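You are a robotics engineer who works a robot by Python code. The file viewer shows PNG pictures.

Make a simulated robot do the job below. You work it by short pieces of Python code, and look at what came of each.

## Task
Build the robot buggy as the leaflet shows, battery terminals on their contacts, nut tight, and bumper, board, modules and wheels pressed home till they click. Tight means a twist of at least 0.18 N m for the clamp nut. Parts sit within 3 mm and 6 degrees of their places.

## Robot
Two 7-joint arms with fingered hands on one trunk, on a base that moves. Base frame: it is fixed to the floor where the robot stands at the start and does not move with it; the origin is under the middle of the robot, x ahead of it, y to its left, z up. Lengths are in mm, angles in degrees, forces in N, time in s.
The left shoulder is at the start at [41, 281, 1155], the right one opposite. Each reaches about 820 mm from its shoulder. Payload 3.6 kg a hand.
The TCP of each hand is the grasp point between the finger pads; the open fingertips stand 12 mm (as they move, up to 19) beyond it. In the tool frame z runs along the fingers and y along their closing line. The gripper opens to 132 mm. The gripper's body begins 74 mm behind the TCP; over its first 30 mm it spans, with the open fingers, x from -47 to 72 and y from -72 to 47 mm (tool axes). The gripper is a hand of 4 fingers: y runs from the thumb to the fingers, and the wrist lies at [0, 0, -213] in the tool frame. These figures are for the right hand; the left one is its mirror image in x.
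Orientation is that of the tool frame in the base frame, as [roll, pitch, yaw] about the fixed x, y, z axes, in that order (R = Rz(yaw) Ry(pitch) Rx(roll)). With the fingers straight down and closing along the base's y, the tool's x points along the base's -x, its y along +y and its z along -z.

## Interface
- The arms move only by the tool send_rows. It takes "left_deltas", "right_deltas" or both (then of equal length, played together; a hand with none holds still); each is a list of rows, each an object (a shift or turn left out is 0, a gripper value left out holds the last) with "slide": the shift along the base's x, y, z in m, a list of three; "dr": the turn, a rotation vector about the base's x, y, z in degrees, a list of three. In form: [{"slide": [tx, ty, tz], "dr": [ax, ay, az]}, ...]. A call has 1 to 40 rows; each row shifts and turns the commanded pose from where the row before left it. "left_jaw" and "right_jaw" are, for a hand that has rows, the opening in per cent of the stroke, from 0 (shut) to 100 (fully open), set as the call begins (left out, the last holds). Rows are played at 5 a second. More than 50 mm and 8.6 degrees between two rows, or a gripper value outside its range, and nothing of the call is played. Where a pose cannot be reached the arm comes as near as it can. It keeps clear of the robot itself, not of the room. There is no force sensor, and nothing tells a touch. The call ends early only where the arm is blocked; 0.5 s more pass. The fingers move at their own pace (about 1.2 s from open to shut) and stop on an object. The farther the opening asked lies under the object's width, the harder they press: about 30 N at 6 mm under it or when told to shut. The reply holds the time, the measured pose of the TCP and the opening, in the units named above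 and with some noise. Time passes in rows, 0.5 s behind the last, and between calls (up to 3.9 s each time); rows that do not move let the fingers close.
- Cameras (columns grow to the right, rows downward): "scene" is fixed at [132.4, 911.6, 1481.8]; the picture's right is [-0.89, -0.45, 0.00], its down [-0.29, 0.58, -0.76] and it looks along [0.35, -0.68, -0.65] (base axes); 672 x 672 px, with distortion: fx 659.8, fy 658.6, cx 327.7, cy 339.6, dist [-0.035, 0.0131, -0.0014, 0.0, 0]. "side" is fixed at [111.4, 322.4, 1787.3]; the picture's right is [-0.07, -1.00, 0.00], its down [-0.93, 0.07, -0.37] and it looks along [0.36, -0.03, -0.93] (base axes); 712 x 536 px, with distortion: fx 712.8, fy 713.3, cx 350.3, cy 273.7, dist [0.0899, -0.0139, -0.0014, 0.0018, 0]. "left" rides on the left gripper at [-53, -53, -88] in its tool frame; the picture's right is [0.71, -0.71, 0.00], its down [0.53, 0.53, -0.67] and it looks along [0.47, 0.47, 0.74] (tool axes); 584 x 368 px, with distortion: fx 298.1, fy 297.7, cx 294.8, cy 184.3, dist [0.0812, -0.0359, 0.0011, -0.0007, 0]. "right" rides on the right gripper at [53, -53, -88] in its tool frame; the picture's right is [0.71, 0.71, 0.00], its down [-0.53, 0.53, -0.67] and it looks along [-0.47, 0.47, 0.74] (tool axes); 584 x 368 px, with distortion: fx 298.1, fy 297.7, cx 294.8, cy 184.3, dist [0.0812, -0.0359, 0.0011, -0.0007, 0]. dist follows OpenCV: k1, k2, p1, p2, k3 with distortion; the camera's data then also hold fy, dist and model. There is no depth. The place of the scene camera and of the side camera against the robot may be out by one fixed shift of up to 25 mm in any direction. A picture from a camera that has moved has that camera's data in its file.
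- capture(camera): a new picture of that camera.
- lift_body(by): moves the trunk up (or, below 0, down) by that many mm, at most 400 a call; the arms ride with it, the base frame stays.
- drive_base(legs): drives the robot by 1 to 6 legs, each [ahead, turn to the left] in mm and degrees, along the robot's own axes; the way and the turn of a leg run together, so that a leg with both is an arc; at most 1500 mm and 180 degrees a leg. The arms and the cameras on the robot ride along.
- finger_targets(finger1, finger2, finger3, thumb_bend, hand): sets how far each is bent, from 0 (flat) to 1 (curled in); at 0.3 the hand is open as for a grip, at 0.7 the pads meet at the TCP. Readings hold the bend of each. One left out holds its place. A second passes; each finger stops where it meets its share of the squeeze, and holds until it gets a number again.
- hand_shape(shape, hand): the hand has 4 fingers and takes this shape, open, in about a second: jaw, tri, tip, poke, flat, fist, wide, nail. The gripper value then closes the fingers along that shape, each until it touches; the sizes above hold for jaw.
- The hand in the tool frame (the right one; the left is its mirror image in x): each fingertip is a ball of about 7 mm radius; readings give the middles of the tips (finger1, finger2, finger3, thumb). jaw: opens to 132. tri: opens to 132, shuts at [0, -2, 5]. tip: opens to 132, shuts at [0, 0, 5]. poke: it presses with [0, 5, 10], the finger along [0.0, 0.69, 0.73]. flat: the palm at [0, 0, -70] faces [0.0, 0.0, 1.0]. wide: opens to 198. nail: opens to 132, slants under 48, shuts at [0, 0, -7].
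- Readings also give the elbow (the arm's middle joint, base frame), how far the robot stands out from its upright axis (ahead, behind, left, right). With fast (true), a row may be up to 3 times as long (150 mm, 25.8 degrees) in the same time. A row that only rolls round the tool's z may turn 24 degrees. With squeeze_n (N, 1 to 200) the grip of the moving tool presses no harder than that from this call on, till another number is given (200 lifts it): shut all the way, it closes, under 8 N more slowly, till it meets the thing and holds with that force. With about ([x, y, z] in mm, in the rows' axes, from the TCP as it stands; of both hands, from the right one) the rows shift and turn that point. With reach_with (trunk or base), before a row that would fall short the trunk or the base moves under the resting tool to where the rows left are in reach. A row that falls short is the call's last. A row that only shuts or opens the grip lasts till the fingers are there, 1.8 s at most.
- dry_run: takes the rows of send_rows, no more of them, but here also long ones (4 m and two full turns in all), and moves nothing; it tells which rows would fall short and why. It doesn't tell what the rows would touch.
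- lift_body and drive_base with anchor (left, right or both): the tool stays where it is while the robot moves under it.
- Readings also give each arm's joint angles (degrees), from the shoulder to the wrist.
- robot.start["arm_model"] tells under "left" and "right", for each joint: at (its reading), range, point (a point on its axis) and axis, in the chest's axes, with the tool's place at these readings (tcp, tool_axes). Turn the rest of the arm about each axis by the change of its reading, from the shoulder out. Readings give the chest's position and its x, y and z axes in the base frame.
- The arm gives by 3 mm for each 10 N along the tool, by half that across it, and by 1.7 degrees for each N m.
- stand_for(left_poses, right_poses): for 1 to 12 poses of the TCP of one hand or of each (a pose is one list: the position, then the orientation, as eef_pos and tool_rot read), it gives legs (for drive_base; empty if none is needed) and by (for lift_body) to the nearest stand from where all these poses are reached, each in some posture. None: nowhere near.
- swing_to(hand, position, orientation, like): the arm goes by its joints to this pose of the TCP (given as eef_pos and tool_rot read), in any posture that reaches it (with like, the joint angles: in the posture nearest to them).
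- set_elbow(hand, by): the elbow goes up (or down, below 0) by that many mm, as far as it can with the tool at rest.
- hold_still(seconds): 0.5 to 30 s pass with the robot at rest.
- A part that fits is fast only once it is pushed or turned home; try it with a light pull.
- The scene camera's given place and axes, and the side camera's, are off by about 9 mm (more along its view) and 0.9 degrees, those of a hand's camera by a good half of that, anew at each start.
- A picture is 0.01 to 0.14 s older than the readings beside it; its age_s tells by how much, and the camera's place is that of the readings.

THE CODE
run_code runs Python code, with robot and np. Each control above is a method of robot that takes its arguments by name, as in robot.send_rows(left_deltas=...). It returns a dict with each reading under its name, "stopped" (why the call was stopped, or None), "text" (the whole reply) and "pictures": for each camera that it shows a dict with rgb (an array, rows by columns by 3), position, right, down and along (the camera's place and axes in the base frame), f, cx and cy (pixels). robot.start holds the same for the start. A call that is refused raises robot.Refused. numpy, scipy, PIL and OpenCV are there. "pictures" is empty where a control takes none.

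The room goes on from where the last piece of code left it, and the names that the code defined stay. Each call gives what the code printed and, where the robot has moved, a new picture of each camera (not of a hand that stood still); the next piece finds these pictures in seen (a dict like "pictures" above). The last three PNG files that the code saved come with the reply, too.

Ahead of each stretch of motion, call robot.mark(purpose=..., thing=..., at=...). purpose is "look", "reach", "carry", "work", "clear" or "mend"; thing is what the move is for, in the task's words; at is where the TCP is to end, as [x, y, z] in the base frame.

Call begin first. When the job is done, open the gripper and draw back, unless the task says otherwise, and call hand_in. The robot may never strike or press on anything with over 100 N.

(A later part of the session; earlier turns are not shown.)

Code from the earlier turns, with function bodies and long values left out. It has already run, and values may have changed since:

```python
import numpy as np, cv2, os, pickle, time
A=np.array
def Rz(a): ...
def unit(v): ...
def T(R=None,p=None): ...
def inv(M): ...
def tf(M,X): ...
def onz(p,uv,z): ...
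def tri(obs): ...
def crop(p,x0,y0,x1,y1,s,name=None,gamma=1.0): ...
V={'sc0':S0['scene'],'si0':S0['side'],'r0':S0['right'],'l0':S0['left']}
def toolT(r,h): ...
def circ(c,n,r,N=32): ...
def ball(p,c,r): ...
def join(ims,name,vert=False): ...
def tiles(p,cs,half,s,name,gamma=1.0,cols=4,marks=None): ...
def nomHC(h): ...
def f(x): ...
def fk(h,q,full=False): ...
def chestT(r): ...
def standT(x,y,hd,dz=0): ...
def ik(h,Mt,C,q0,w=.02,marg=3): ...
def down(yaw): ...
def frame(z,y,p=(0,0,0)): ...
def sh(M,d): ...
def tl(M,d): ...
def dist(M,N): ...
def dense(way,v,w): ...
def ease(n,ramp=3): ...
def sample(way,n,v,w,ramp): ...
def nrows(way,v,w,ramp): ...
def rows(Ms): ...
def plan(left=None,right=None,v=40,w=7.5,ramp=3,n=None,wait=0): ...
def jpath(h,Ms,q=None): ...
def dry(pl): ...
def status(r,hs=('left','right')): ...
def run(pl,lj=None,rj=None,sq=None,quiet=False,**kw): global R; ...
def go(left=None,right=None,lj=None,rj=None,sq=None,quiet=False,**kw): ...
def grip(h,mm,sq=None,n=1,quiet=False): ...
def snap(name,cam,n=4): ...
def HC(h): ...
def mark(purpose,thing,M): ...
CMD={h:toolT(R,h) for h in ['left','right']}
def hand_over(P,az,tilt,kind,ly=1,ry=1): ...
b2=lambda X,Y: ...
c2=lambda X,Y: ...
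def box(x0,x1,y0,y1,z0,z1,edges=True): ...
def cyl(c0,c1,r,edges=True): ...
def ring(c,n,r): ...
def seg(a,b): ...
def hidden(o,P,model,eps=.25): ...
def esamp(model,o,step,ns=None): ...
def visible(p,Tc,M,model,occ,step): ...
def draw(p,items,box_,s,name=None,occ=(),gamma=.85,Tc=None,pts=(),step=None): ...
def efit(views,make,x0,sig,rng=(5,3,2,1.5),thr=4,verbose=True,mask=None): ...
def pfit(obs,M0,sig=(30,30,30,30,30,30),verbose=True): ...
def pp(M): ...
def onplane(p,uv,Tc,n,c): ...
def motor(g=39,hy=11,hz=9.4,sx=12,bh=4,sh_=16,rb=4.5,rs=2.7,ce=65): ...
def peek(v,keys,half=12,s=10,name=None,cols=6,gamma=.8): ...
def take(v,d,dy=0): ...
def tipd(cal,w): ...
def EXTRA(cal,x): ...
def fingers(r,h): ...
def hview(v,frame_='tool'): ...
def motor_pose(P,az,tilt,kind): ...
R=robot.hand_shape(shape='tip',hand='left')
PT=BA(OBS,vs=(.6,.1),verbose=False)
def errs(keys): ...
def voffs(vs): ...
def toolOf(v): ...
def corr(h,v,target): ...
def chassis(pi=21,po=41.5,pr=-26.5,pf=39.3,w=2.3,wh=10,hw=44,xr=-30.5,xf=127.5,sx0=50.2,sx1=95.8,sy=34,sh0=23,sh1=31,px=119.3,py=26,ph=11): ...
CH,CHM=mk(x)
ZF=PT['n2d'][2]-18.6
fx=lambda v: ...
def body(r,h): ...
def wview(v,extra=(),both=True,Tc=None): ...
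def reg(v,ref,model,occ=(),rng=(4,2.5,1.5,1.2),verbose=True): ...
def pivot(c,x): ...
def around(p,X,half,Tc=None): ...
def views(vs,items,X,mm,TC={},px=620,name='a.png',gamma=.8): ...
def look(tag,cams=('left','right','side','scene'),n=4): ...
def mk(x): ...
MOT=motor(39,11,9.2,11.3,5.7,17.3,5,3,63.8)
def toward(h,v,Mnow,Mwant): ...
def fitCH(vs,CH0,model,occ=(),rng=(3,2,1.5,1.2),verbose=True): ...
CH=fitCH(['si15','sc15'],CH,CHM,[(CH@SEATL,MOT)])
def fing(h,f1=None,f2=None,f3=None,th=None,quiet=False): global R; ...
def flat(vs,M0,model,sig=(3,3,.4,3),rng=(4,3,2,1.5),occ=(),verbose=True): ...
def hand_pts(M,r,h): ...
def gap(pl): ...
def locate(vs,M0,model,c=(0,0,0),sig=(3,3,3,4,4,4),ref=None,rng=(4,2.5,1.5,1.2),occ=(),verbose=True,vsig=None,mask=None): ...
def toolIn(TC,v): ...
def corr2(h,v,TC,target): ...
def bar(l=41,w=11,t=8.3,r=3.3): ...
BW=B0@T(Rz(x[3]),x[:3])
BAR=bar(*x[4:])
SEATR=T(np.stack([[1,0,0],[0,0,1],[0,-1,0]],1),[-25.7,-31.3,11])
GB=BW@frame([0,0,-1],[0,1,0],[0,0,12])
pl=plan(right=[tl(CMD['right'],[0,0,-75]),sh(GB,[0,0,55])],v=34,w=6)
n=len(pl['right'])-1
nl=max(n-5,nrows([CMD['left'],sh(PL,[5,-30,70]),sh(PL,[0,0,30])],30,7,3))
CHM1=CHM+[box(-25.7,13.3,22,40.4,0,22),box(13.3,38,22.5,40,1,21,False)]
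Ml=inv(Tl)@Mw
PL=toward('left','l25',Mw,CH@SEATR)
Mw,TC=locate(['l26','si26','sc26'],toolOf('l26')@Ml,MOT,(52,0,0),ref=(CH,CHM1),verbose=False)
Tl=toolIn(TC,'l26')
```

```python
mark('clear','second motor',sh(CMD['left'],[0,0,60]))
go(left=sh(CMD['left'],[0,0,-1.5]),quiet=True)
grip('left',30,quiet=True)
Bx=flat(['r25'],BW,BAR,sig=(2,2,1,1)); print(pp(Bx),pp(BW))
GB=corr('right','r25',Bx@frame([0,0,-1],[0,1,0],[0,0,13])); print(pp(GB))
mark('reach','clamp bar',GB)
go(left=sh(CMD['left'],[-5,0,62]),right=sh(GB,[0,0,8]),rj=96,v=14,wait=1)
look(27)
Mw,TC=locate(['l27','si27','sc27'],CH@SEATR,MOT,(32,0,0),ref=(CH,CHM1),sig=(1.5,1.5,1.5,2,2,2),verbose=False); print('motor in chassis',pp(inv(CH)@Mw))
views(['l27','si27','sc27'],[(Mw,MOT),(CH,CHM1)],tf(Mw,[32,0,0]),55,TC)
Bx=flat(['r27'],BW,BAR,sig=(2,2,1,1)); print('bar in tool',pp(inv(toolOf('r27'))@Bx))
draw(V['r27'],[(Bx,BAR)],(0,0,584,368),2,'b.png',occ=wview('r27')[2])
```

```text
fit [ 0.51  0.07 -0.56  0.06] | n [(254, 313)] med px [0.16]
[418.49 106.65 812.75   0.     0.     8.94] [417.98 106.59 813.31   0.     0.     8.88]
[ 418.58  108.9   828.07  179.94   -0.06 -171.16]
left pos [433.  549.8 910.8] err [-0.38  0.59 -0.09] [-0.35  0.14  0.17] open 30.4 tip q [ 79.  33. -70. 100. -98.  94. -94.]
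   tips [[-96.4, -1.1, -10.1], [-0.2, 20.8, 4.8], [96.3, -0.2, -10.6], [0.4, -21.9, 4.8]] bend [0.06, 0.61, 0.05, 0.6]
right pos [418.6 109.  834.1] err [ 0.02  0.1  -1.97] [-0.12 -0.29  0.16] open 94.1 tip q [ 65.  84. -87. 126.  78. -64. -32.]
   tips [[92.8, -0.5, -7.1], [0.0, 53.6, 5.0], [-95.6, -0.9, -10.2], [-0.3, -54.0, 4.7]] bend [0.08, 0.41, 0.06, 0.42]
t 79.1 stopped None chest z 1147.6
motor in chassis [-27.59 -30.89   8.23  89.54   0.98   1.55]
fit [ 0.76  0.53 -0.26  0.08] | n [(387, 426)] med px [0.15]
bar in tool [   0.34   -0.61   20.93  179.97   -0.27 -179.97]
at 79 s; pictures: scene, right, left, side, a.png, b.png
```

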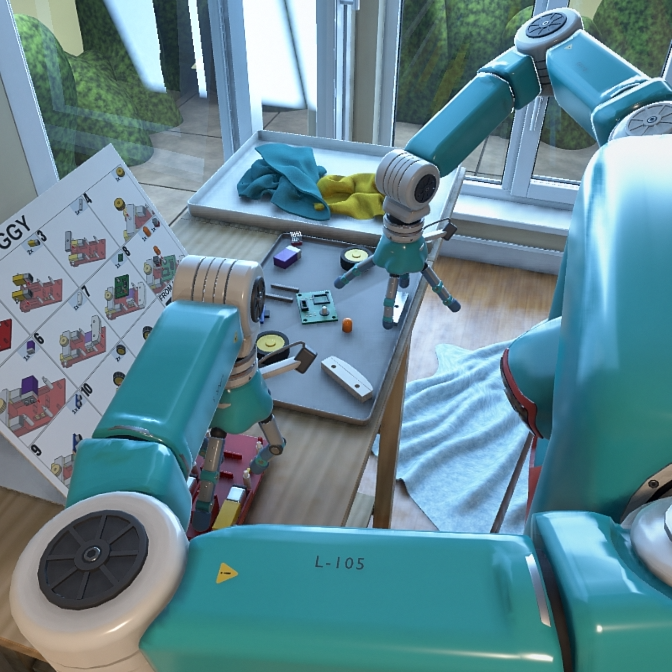

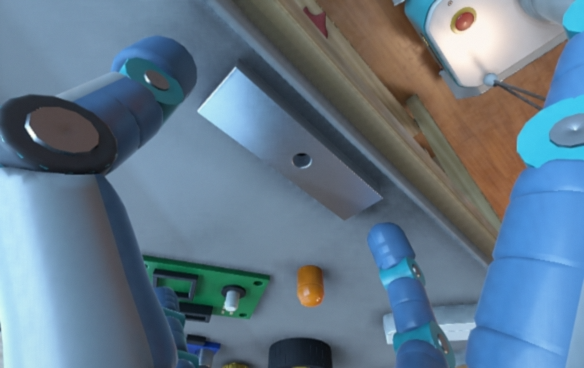

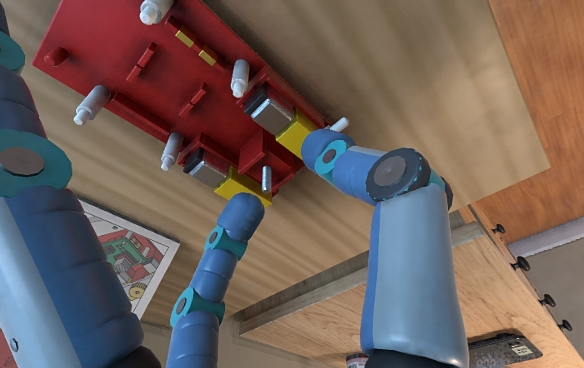

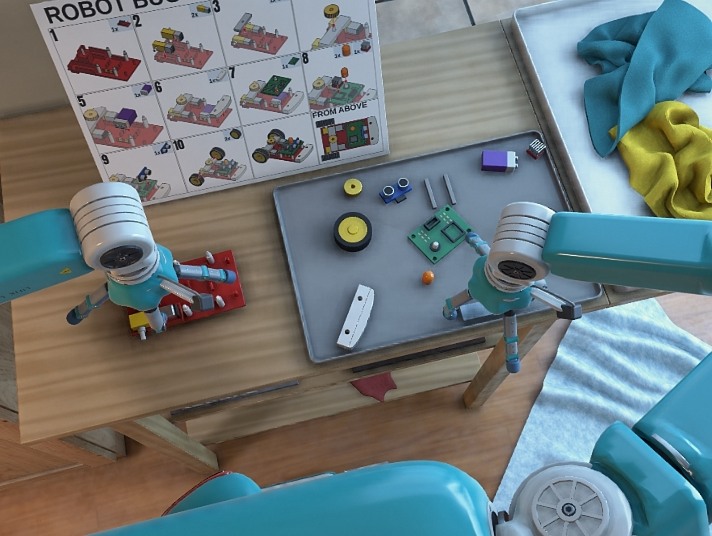

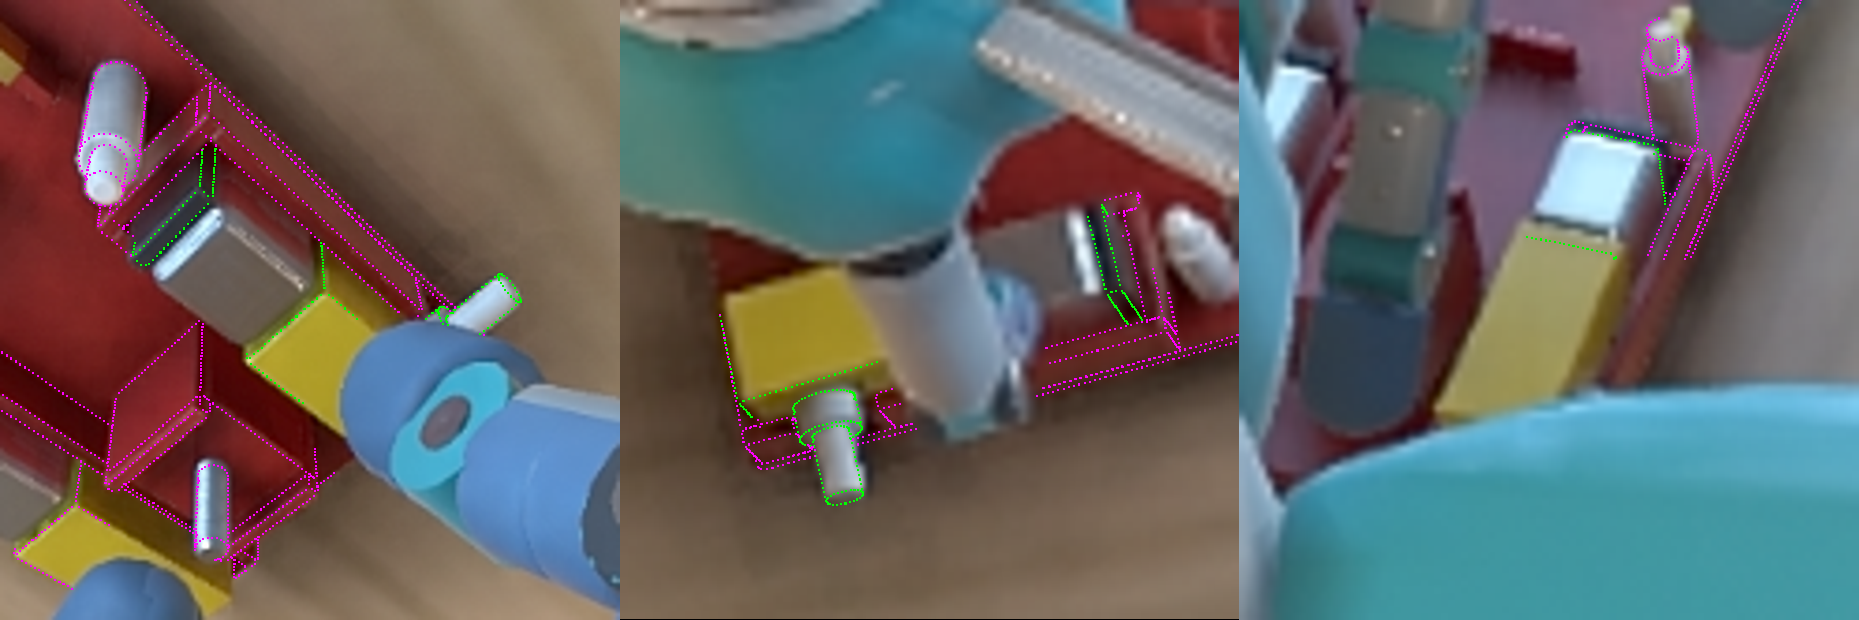

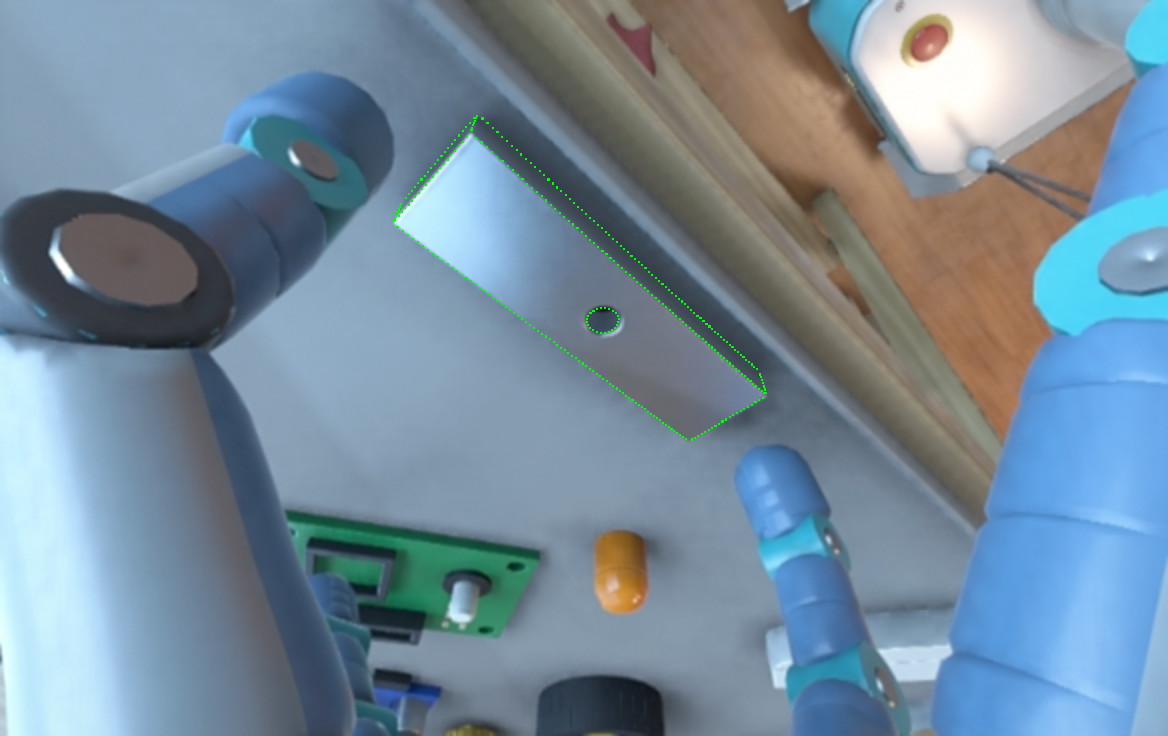

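```python
GB=corr('right','r27',Bx@frame([0,0,-1],[0,1,0],[0,0,12.3]))
go(right=GB,v=5)
grip('right',0,sq=14)
look(28,('right',))
mark('carry','clamp bar',tf(CH,[0,0,60]))
go(right=sh(GB,[4,3,22]),v=8)
look(29,('right','side'))
Bx=flat(['r28'],Bx,BAR,sig=(2,2,.5,2)); Bh=inv(toolOf('r28'))@Bx; print('bar in tool',pp(Bh))
draw(V['r29'],[(Bh,BAR)],(100,20,480,300),3,'b.png',occ=hview('r29')[2],Tc=HC('right'))
```

```text
right pos [418.  107.7 826.9] err [-0.45 -0.57 -0.53] [-0.12 -0.06  0.19] open 93.9 tip q [ 65.  83. -87. 125.  78. -64. -32.]
   tips [[92.8, -0.5, -7.1], [0.0, 53.6, 5.0], [-95.6, -0.9, -10.2], [-0.3, -54.0, 4.7]] bend [0.08, 0.41, 0.06, 0.42]
t 79.8 stopped None chest z 1147.6
right pos [418.5 108.2 826.6] err [ 0.05 -0.07 -0.83] [-0.03 -0.04  0.19] open 75.6 tip q [ 65.  83. -87. 125.  78. -64. -32.]
   tips [[88.2, 0.2, -2.8], [-0.2, 43.8, 5.0], [-90.3, 0.0, -4.9], [-0.6, -44.3, 5.7]] bend [0.14, 0.47, 0.12, 0.46]
t 81.5 stopped None chest z 1147.6
right pos [423.9 110.1 847.9] err [ 1.45 -1.17 -1.53] [-0.22 -0.07  0.19] open 82.6 tip q [ 67.  84. -85. 126.  81. -66. -33.]
   tips [[77.1, 0.2, 3.2], [-0.2, 43.8, 5.0], [-75.2, -0.1, 4.0], [-0.6, -44.3, 5.7]] bend [0.26, 0.47, 0.27, 0.46]
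t 82.8 stopped None chest z 1147.6
fit [-0.03 -0.26 -1.29  0.19] | n [(320, 350)] med px [0.1]
bar in tool [  -1.23   -0.1    13.23 -179.76    0.21  179.84]
at 83 s; pictures: scene, right, side, b.png
```

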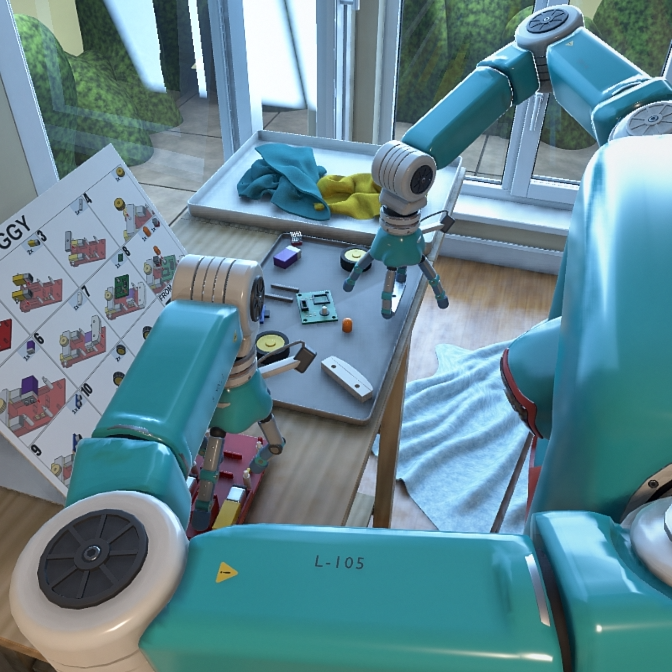

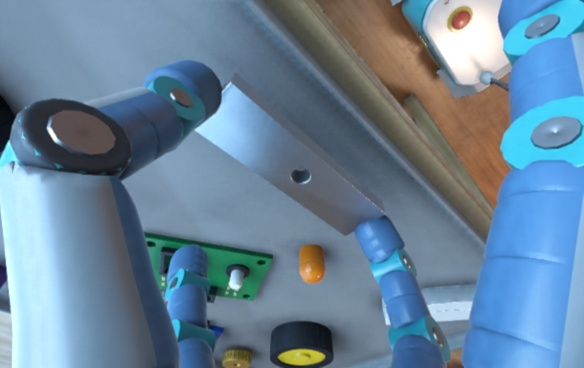

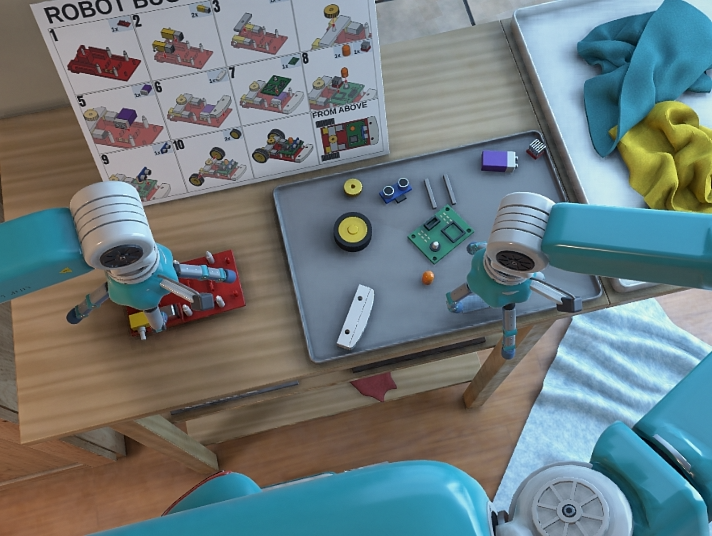

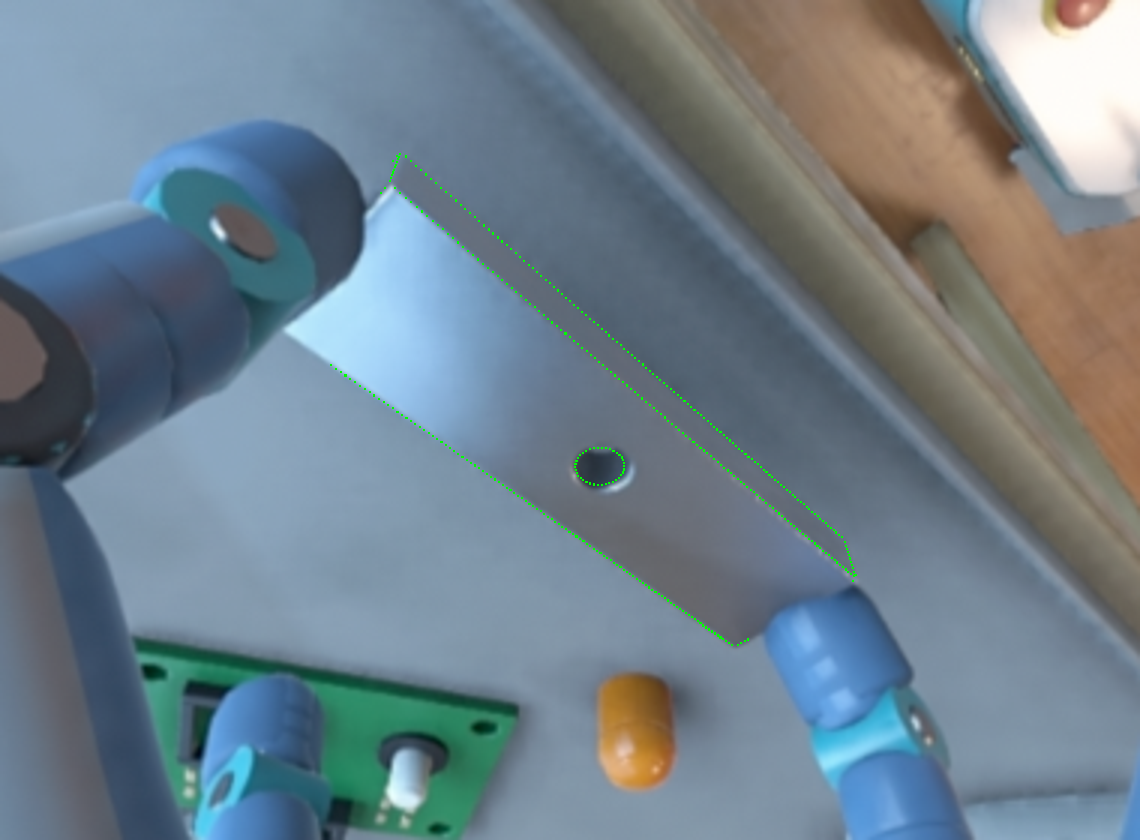

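```python
CHM2=CHM1+[box(-25.7,13.3,-40.4,-22,0,22),box(13.3,38,-40,-22.5,1,21,False)]
CH=fitCH(['si27','sc27'],CH,CHM2); print(pp(CH))
u=unit([0,1,1]); zt=unit([0,1,-1])
STOP=frame(zt,unit(u-A([1,0,0])),A([96.3,-48,15])-5*zt)
LW=tl(CH@STOP,[0,0,-55])
out={}
for s in (1,-1):
    PB=CH@T(Rz(0 if s>0 else 180),[0,0,22])@inv(Bh)
    pl=plan(right=[sh(CMD['right'],[10,80,70]),sh(PB,[0,-60,70]),sh(PB,[0,0,26])],left=[sh(CMD['left'],[-50,-20,10]),LW],v=40,w=7)
    print(s,pp(PB),len(pl['left'])); print(jpath('right',pl['right'])[[8,-1]].round(0)); out[s]=(PB,pl)
print(jpath('left',pl['left'])[::4].round(0)); gap(pl)
```

```text
fit [0.32 0.42 0.05] | n [(319, 345), (173, 179)] med px [0.25, 0.41]
[464.5  581.94 825.49   0.     0.   -78.4 ]
1 [ 464.42  583.13  860.72 -179.76   -0.21  101.44] 21
[[ 83.  55. -80. 117.  90. -80.  15.   0.]
 [ 93.  -1. -81.  51.  92. -81.  67.   0.]]
-1 [ 464.59  580.75  860.72 -179.76   -0.21  -78.56] 22
[[  83.   57.  -80.  118.   90.  -80.  -39.    0.]
 [  93.   -1.  -81.   52.   91.  -82. -113.    0.]]
[[  79.   32.  -71.   99.  -98.   94.  -94.    0.]
 [  79.   32.  -70.  110.  -98.   96.  -82.    0.]
 [  78.   31.  -72.  117. -110.   94.  -65.    0.]
 [  77.   27.  -76.  121. -125.   97.  -47.    0.]
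 [  75.   21.  -81.  122. -140.  103.  -31.    0.]
 [  74.   14.  -86.  119. -151.  110.  -19.    0.]]
hand gap [272. 262. 239. 205. 172. 146. 122.  99.  78.  58.  39.  22.   7.  -9. -18.  -4.  -7.   0.   6.  25.  44.  52.]
lowest L [891. 892. 894. 898. 899. 897. 893. 890. 887. 884. 881. 878. 876. 870. 864. 857. 851. 844. 838. 832. 828. 827.]
lowest R [827. 833. 848. 870. 892. 898. 899. 900. 901. 901. 902. 903. 904. 905. 906. 906. 907. 908. 902. 883. 870. 865.]
at 83 s; pictures: none, as the robot has not moved
```

```python
PB=out[-1][0]
R=robot.hand_shape(shape='jaw',hand='left')
rp=plan(right=[sh(CMD['right'],[25,70,70]),sh(PB,[25,-60,70]),sh(PB,[0,0,24])],v=36,w=7)['right']
lp=plan(left=[sh(CMD['left'],[-60,-20,10]),LW],v=40,w=8)['left']
n=len(rp)+2
pl={'right':[rp[0]]*2+rp,'left':lp+[lp[-1]]*(n-len(lp))}
Rs=dict(R); R=dict(R); R['left_fingertips']=[[-10,0,5],[0,10,5],[10,0,5],[0,-10,5]]; gap(pl); R=Rs
print(len(lp),n)
```

```text
hand gap [287. 286. 283. 274. 254. 227. 195. 163. 133. 105.  80.  62.  50.  45.  31.  18.  13.  21.  30.  33.  35.  39.  50.  55.]
lowest L [891. 892. 895. 899. 897. 892. 887. 883. 879. 874. 870. 867. 865. 864. 864. 864. 864. 864. 864. 864. 864. 864. 864. 864.]
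lowest R [827. 827. 827. 833. 847. 869. 891. 898. 899. 900. 901. 901. 902. 903. 904. 905. 906. 907. 908. 908. 898. 879. 868. 863.]
14 24
at 84 s; pictures: scene, left, side
```

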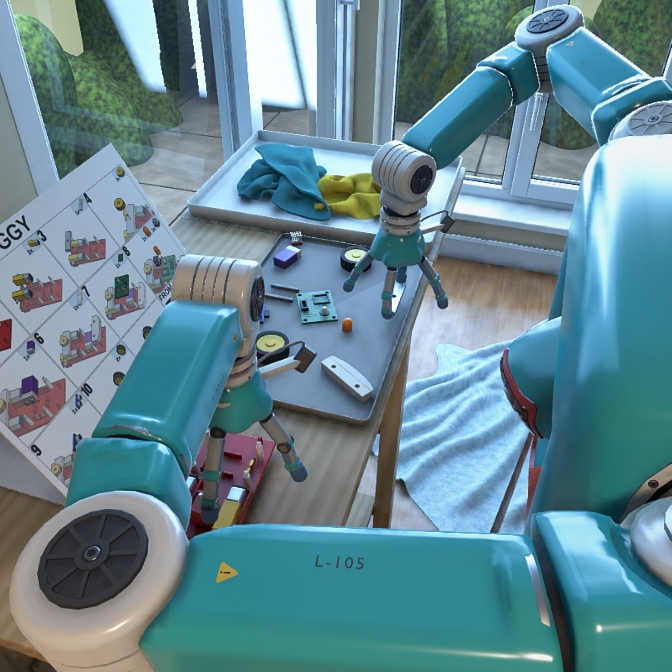

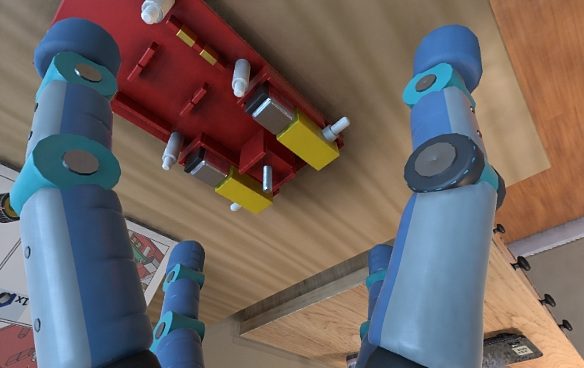

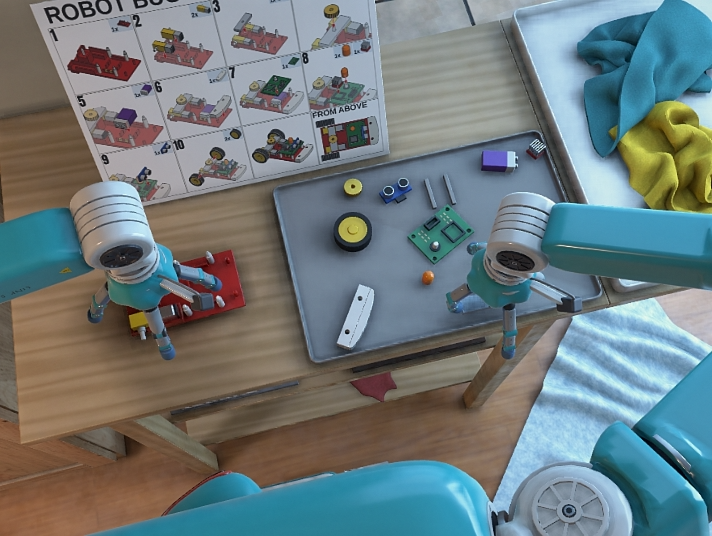

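```python
rp=plan(right=[sh(CMD['right'],[35,70,70]),sh(PB,[45,-90,70]),sh(PB,[0,0,24])],v=36,w=7)['right']
n=len(rp)+2; pl={'right':[rp[0]]*2+rp,'left':lp+[lp[-1]]*(n-len(lp))}
mark('carry','clamp bar to the stud',sh(PB,[0,0,24]))
run(pl,lj=4)
look(30)
Bw,TC=locate(['r30','l30','si30','sc30'],toolOf('r30')@Bh,BAR,(0,0,8),ref=(CH,CHM2),sig=(2,2,2,1.5,3,2))
print('bar in chassis',pp(inv(CH)@Bw),' in tool',pp(inv(toolIn(TC,'r30'))@Bw))
views(['r30','l30','si30'],[(Bw,BAR),(CH,CHM2)],tf(Bw,[0,0,-8]),58,TC)
```

```text
right pos [463.7 580.1 882.8] err [-0.89 -0.65 -1.92] [ 0.12 -0.04  0.06] open 85.2 tip q [  92.   -0.  -80.   53.   90.  -82. -112.]
   tips [[76.1, 0.0, 4.8], [-0.2, 43.8, 5.0], [-75.2, -0.1, 4.0], [-0.6, -44.3, 5.7]] bend [0.26, 0.47, 0.27, 0.43]
left pos [393.8 470.1 883.4] err [-1.49  0.67  0.49] [-0.3   0.01 -0.3 ] open 4.3 jaw q [  87.   14.  -95.  119. -141.  102.   -6.]
   tips [[-9.0, -0.3, 4.8], [-0.1, 9.5, 5.3], [7.9, -0.9, 5.8], [0.0, -8.3, 4.4]] bend [0.69, 0.68, 0.69, 0.69]
t 89.0 stopped None chest z 1147.6
fit [-0.5  -0.73  0.97 -0.03 -0.15 -0.09] | n [(825, 983)] med px [0.34]
fit [-1.28  0.69  2.22 -0.05 -0.22  0.04] | n [(505, 616)] med px [0.43]
fit [-0.31 -0.11 -0.12  0.    0.   -0.  ] | n [(480, 516)] med px [0.33]
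fit [-0.06 -0.1   0.02 -0.    0.    0.  ] | n [(26, 64)] med px [0.32]
fit [ 0.73 -0.74 -0.82  0.47  0.8  -0.18 -0.   -0.   -0.01  0.    0.    0.01 -0.    0.   -0.    0.    0.    0.  ] | n [(333, 350), (17, 17), (23, 25), (23, 25), (23, 25), (0, 0), (0, 0), (0, 0)] med px [0.26, 0.17, 0.46, 0.46, 0.46, None, None, None]
bar in chassis [  1.16   0.08  44.21   0.35   0.62 179.89]  in tool [  -1.22   -0.18   13.08 -179.43   -0.66 -179.89]
at 89 s; pictures: scene, right, left, side, a.png
```

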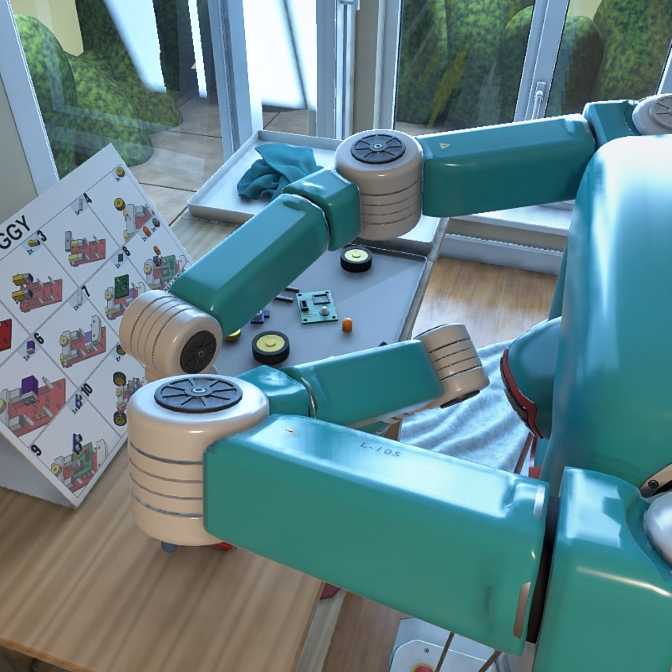

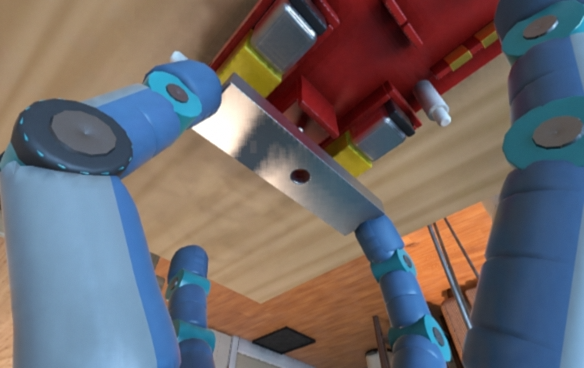

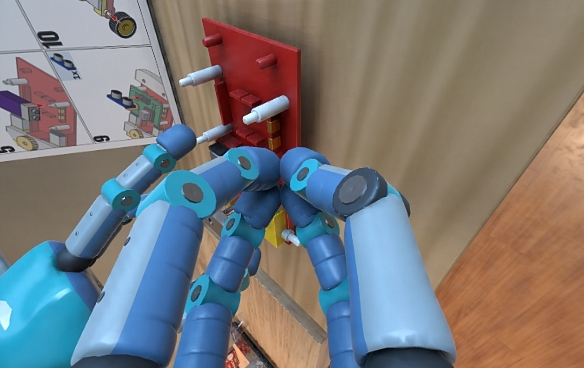

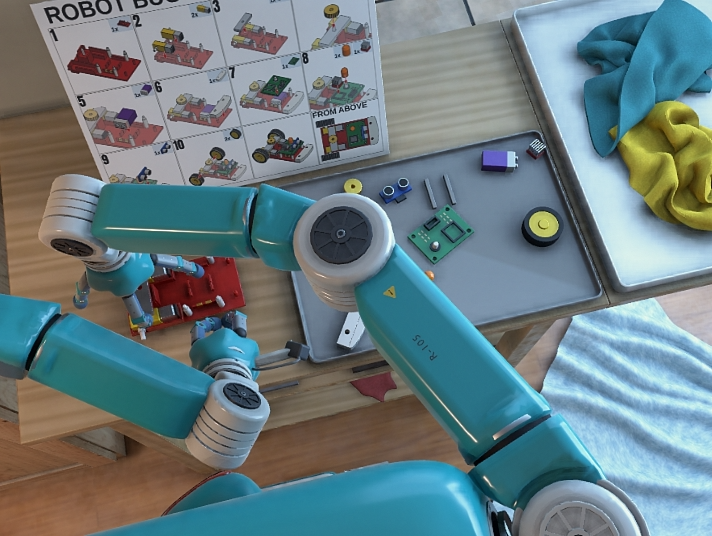

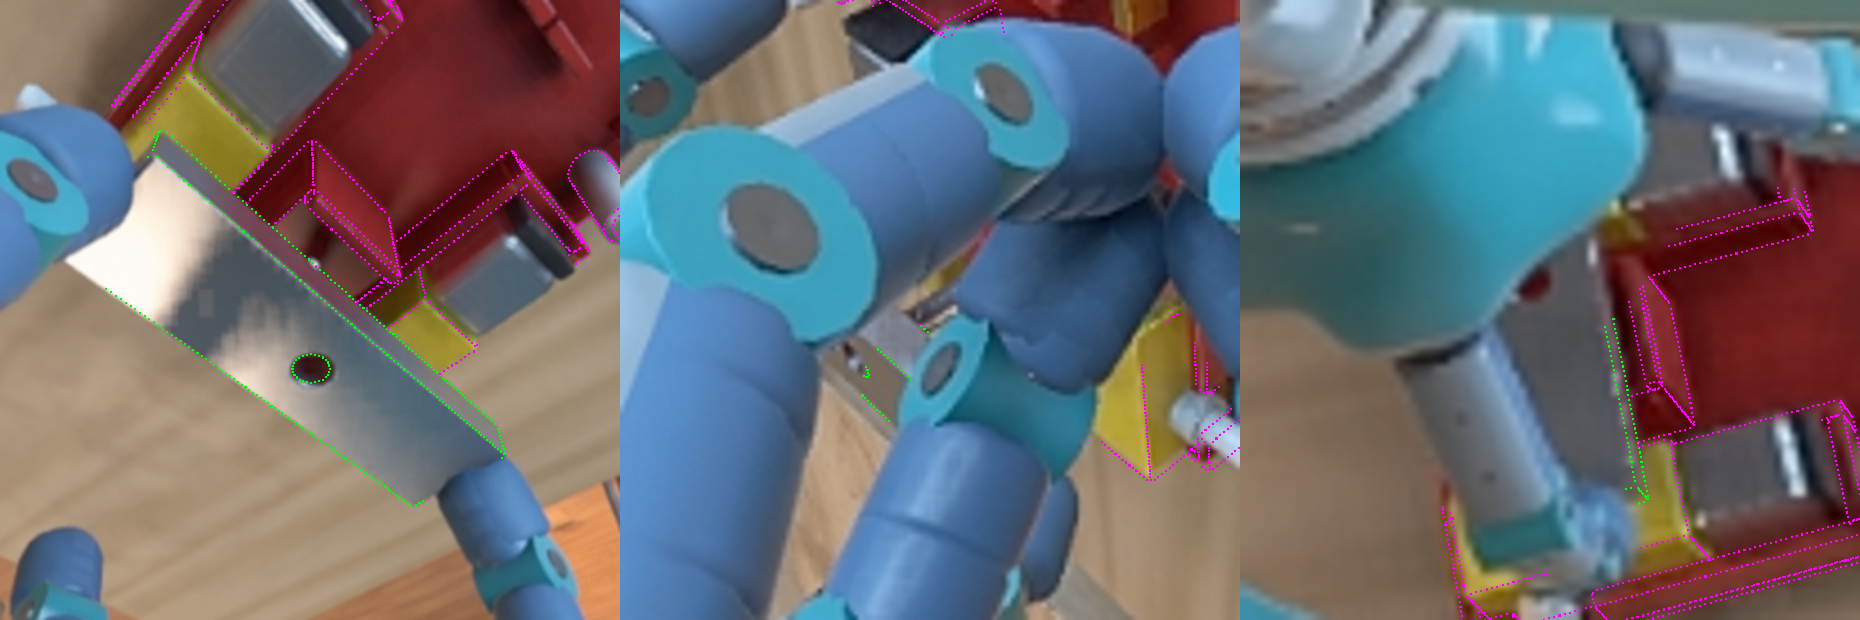

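```python
SB=T(Rz(180),[0,0,22]); Bh=inv(toolIn(TC,'r30'))@Bw
PB=toward('right','r30',Bw,CH@SB)
mark('carry','clamp bar onto the stud',PB)
go(right=sh(PB,[0,0,19]),v=3,wait=1,quiet=True)
look(31,('right','side'))
Bw,TC=locate(['r31','si31'],toolOf('r31')@Bh,BAR,(0,0,8),ref=(CH,CHM2),sig=(1,1,1,1,2,1),verbose=False)
e=pp(inv(CH)@Bw); print('bar in chassis',e,' in tool',pp(inv(toolIn(TC,'r31'))@Bw))
if np.hypot(e[0],e[1])<0.7:
    PB=toward('right','r31',Bw,CH@SB)
    go(right=sh(PB,[0,0,8]),v=3,wait=1)
    look(32,('right','side'))
    Bw,TC=locate(['r32','si32'],toolOf('r32')@Bh,BAR,(0,0,8),ref=(CH,CHM2),sig=(1,1,1,1,2,1),verbose=False)
    print('bar in chassis',pp(inv(CH)@Bw),' in tool',pp(inv(toolIn(TC,'r32'))@Bw))
    views(['r32','si32'],[(Bw,BAR),(CH,CHM2)],tf(Bw,[0,0,0]),58,TC)
```

```text
bar in chassis [   0.2     0.23   39.87    0.09   -2.02 -179.96]  in tool [  -1.5     0.06   13.45 -179.44    1.29  179.86]
right pos [463.8 582.4 869.7] err [-0.02  0.01 -1.92] [ 0.56 -0.21  0.11] open 85.2 tip q [  91.   -2.  -81.   51.   89.  -81. -112.]
   tips [[76.1, 0.0, 4.8], [-0.2, 43.8, 5.0], [-75.2, -0.1, 4.0], [-0.6, -44.3, 5.7]] bend [0.26, 0.47, 0.27, 0.43]
t 91.2 stopped None chest z 1147.6
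bar in chassis [ -0.37   0.87  31.61  -0.35   0.3  179.83]  in tool [  -1.37   -0.08   13.31 -179.57    0.79  179.91]
at 91 s; pictures: scene, right, side, a.png
```

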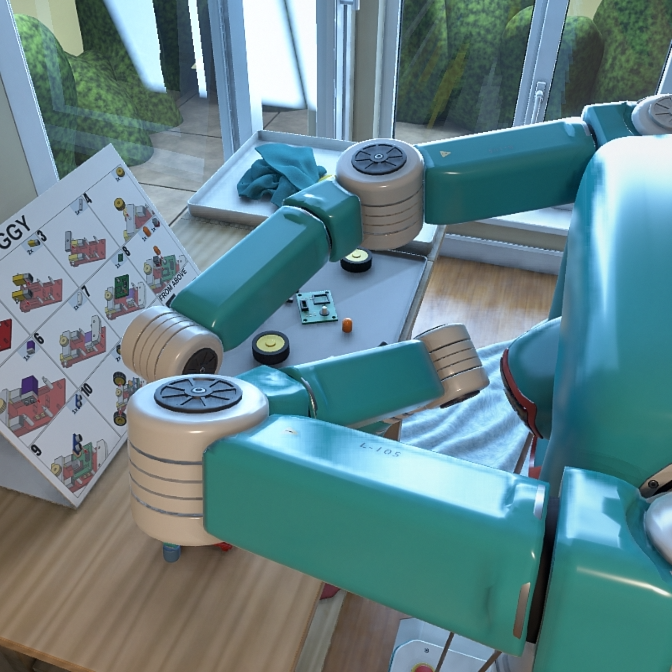

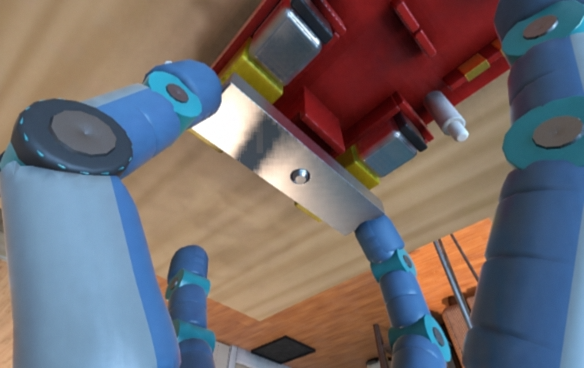

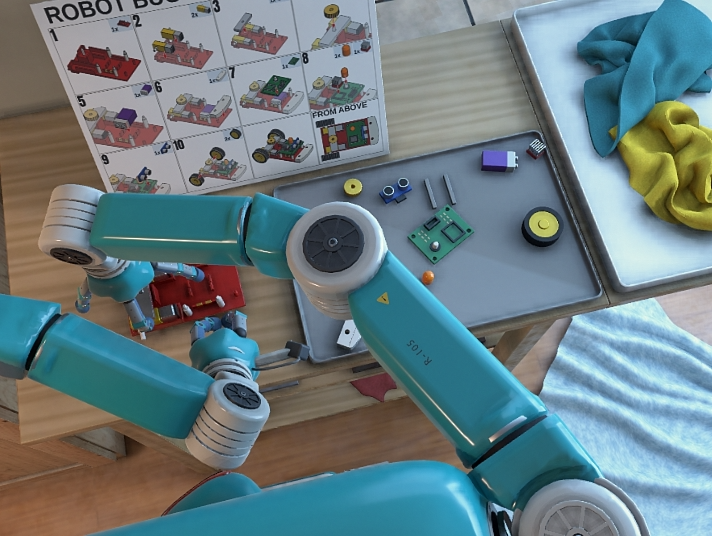

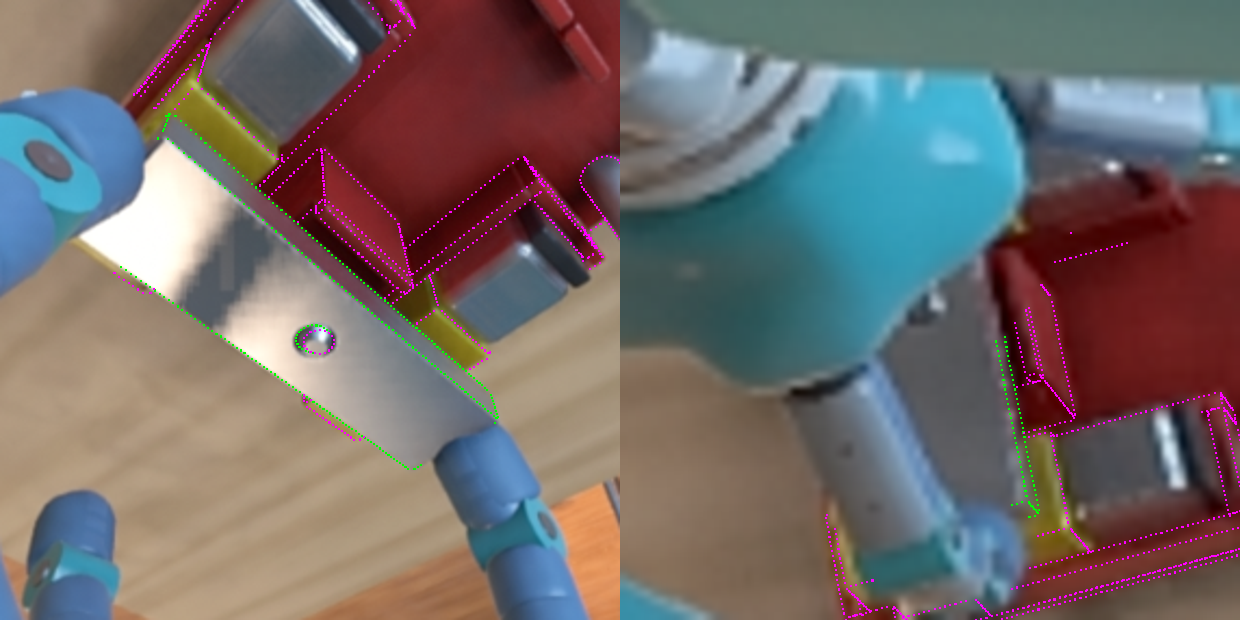

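```python
go(right=sh(CMD['right'],[-0.4,0,-9.6]),v=3,wait=1)
look(33,('right','side'))
Bw,TC=locate(['r33','si33'],toolOf('r33')@Bh,BAR,(0,0,8),ref=(CH,CHM2),sig=(1,1,1,1,2,1),verbose=False)
print('bar in chassis',pp(inv(CH)@Bw),' in tool',pp(inv(toolIn(TC,'r33'))@Bw))
views(['r33','si33'],[(Bw,BAR),(CH,CHM2)],tf(Bw,[0,0,0]),58,TC)
def nut(r=13.5,h=12,rh=2.8): return [cyl([0,0,0],[0,0,h],r),ring([0,0,h],[0,0,1],rh)]
N0=T(None,[*PT['nut'][:2],ZF+.2]); print(PT['nut'])
x=efit([wview(v) for v in ['r25','l12','l15','si3','sc3','r0']],lambda x:(sh(N0,x[:3]),nut(*x[3:])),[0,0,0,13.5,12,2.8],[1,1,.5,2,2,1],rng=(3,2,1.5))
NW=sh(N0,x[:3]); NUT=nut(*x[3:]); NP=x[3:]
views(['r25','l15','si3','sc3'],[(NW,NUT)],tf(NW,[0,0,6]),24,px=400,name='b.png')
```

```text
right pos [462.5 583.  859.2] err [-0.92  0.61 -2.82] [ 0.54 -0.11  0.1 ] open 85.2 tip q [  90.   -3.  -82.   50.   88.  -80. -113.]
   tips [[76.1, 0.0, 4.8], [-0.2, 43.8, 5.0], [-75.2, -0.1, 4.0], [-0.6, -44.3, 5.7]] bend [0.26, 0.47, 0.27, 0.43]
t 92.7 stopped None chest z 1147.7
bar in chassis [ -0.67  -1.62  20.96  -0.66  -0.67 179.51]  in tool [  -1.46    0.76   12.87 -179.97    1.7  -179.68]
[621.29 283.01 825.73]
fit [-0.42 -0.58  0.06 13.33 12.68  2.86] | n [(84, 86), (55, 56), (78, 79), (70, 70), (67, 68), (48, 57)] med px [0.46, 0.22, 0.27, 0.24, 0.35, 0.41]
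at 93 s; pictures: scene, right, side, a.png, b.png
```

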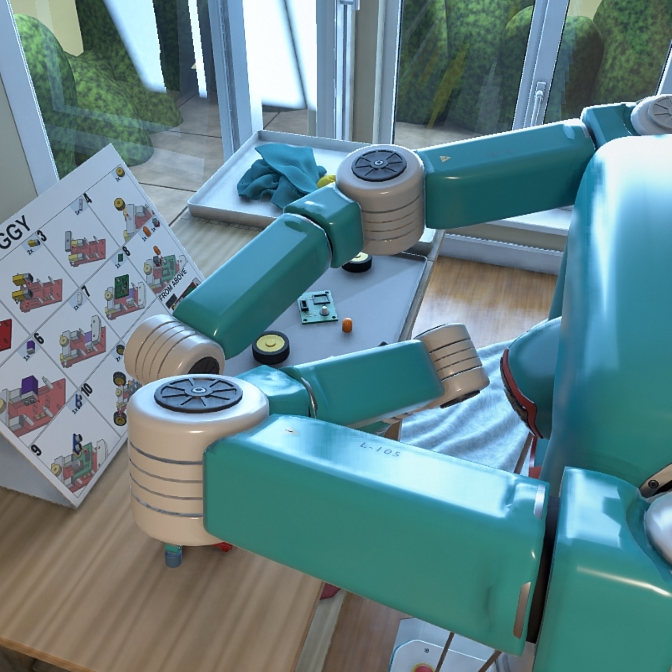

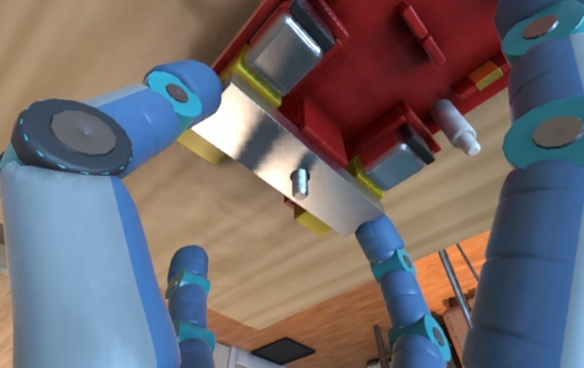

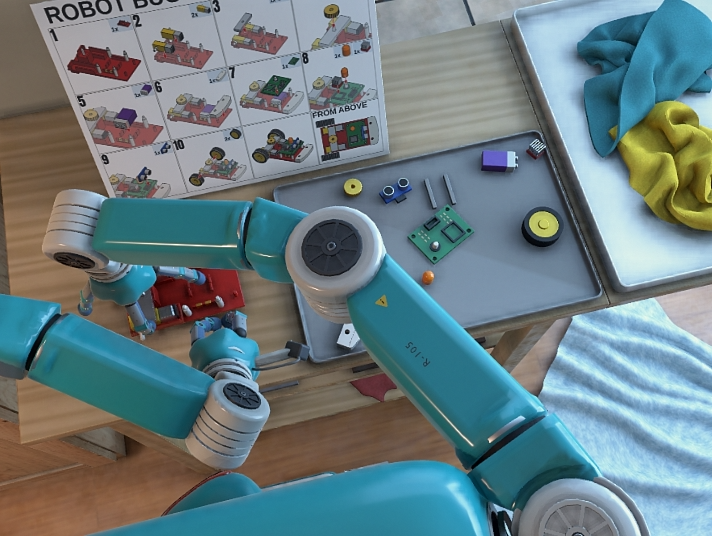

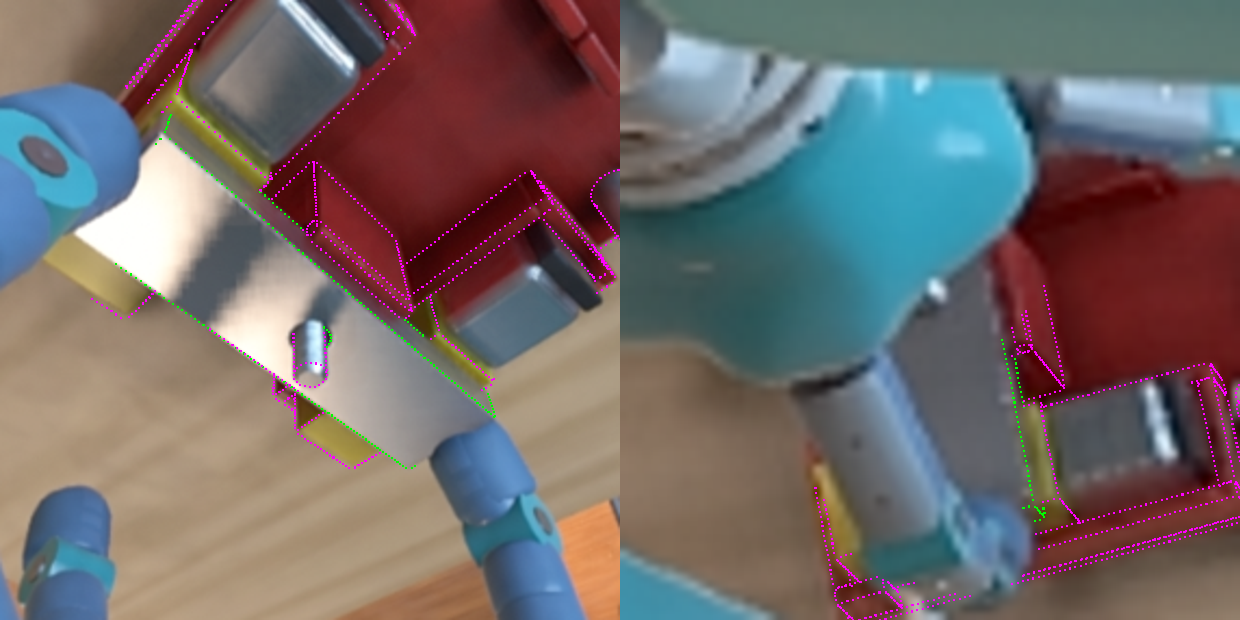

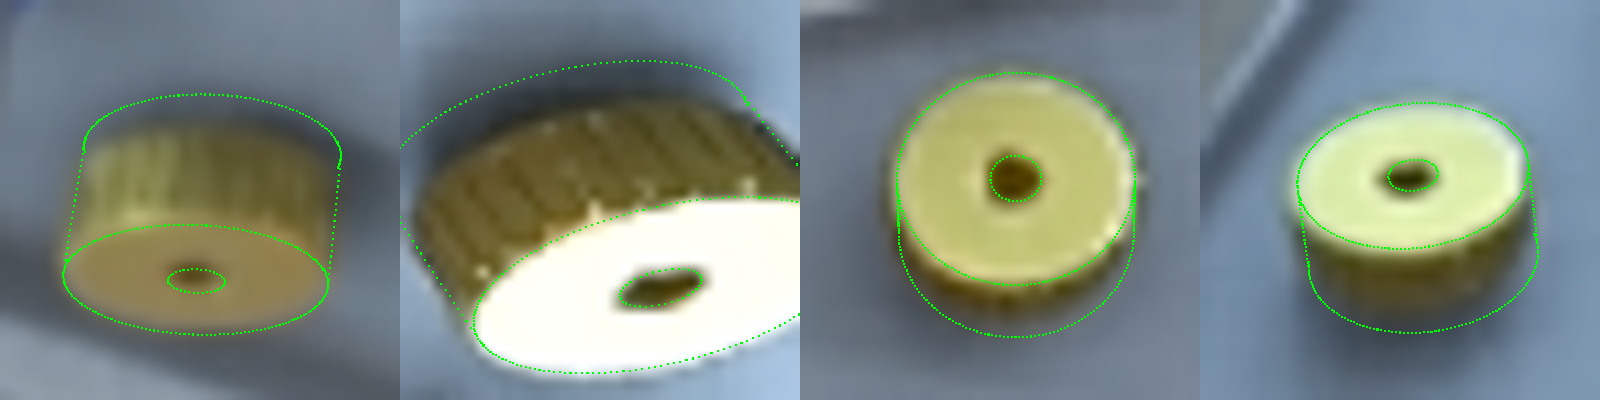

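```python
mark('clear','clamp bar',sh(CMD['right'],[0,0,50]))
grip('right',100,quiet=True)
go(right=sh(CMD['right'],[6,-10,55]),v=16)
look(34,('right','side'))
CHM3=CHM2+[box(-11,11,-41,41,22,30)]
Bw,TC=locate(['r34','si34'],CH@SB,BAR,(0,0,8),ref=(CH,CHM2),sig=(1,1,1,1,1,1),verbose=False); print('bar in chassis',pp(inv(CH)@Bw))
views(['r34','si34'],[(Bw,BAR),(CH,CHM2)],tf(Bw,[0,0,0]),62,TC)
si=V['si3']
print('rim',onz(si,[[300,181],[352,171],[420,156],[500,139]],824))
print('leaflet',tri([(V['sc3'],A([221,305])),(si,A([389,153]))]),tri([(V['sc3'],A([76,506])),(si,A([116,211]))]),tri([(V['sc3'],A([111,143])),(V['r0'],A([0,0]))])[0]*0)
crop(si,320,140,440,220,9,'b.png',gamma=.8)
```

```text
right pos [469.4 571.8 915. ] err [-0.02 -0.59 -2.02] [ 0.21  0.02 -0.1 ] open 99.5 tip q [  96.    2.  -79.   56.   92.  -85. -112.]
   tips [[95.8, -0.8, -8.9], [0.6, 56.8, 5.1], [-96.5, 0.2, -9.2], [-1.1, -56.3, 5.0]] bend [0.06, 0.4, 0.06, 0.4]
t 95.9 stopped None chest z 1147.9
bar in chassis [ -0.35   0.36  21.7    0.04  -1.33 179.63]
rim [[636.57 360.62 824.  ]
 [647.13 281.43 824.  ]
 [664.08 176.54 824.  ]
 [682.69  52.29 824.  ]]
leaflet (array([681.37, 221.74, 811.53]), array([ 0.44,  0.25, -0.13, -0.45])) (array([613.74, 635.87, 814.98]), array([ 0.57,  0.33, -0.24, -0.78])) [ 0. -0.  0.]
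at 96 s; pictures: scene, right, side, a.png, b.png
```

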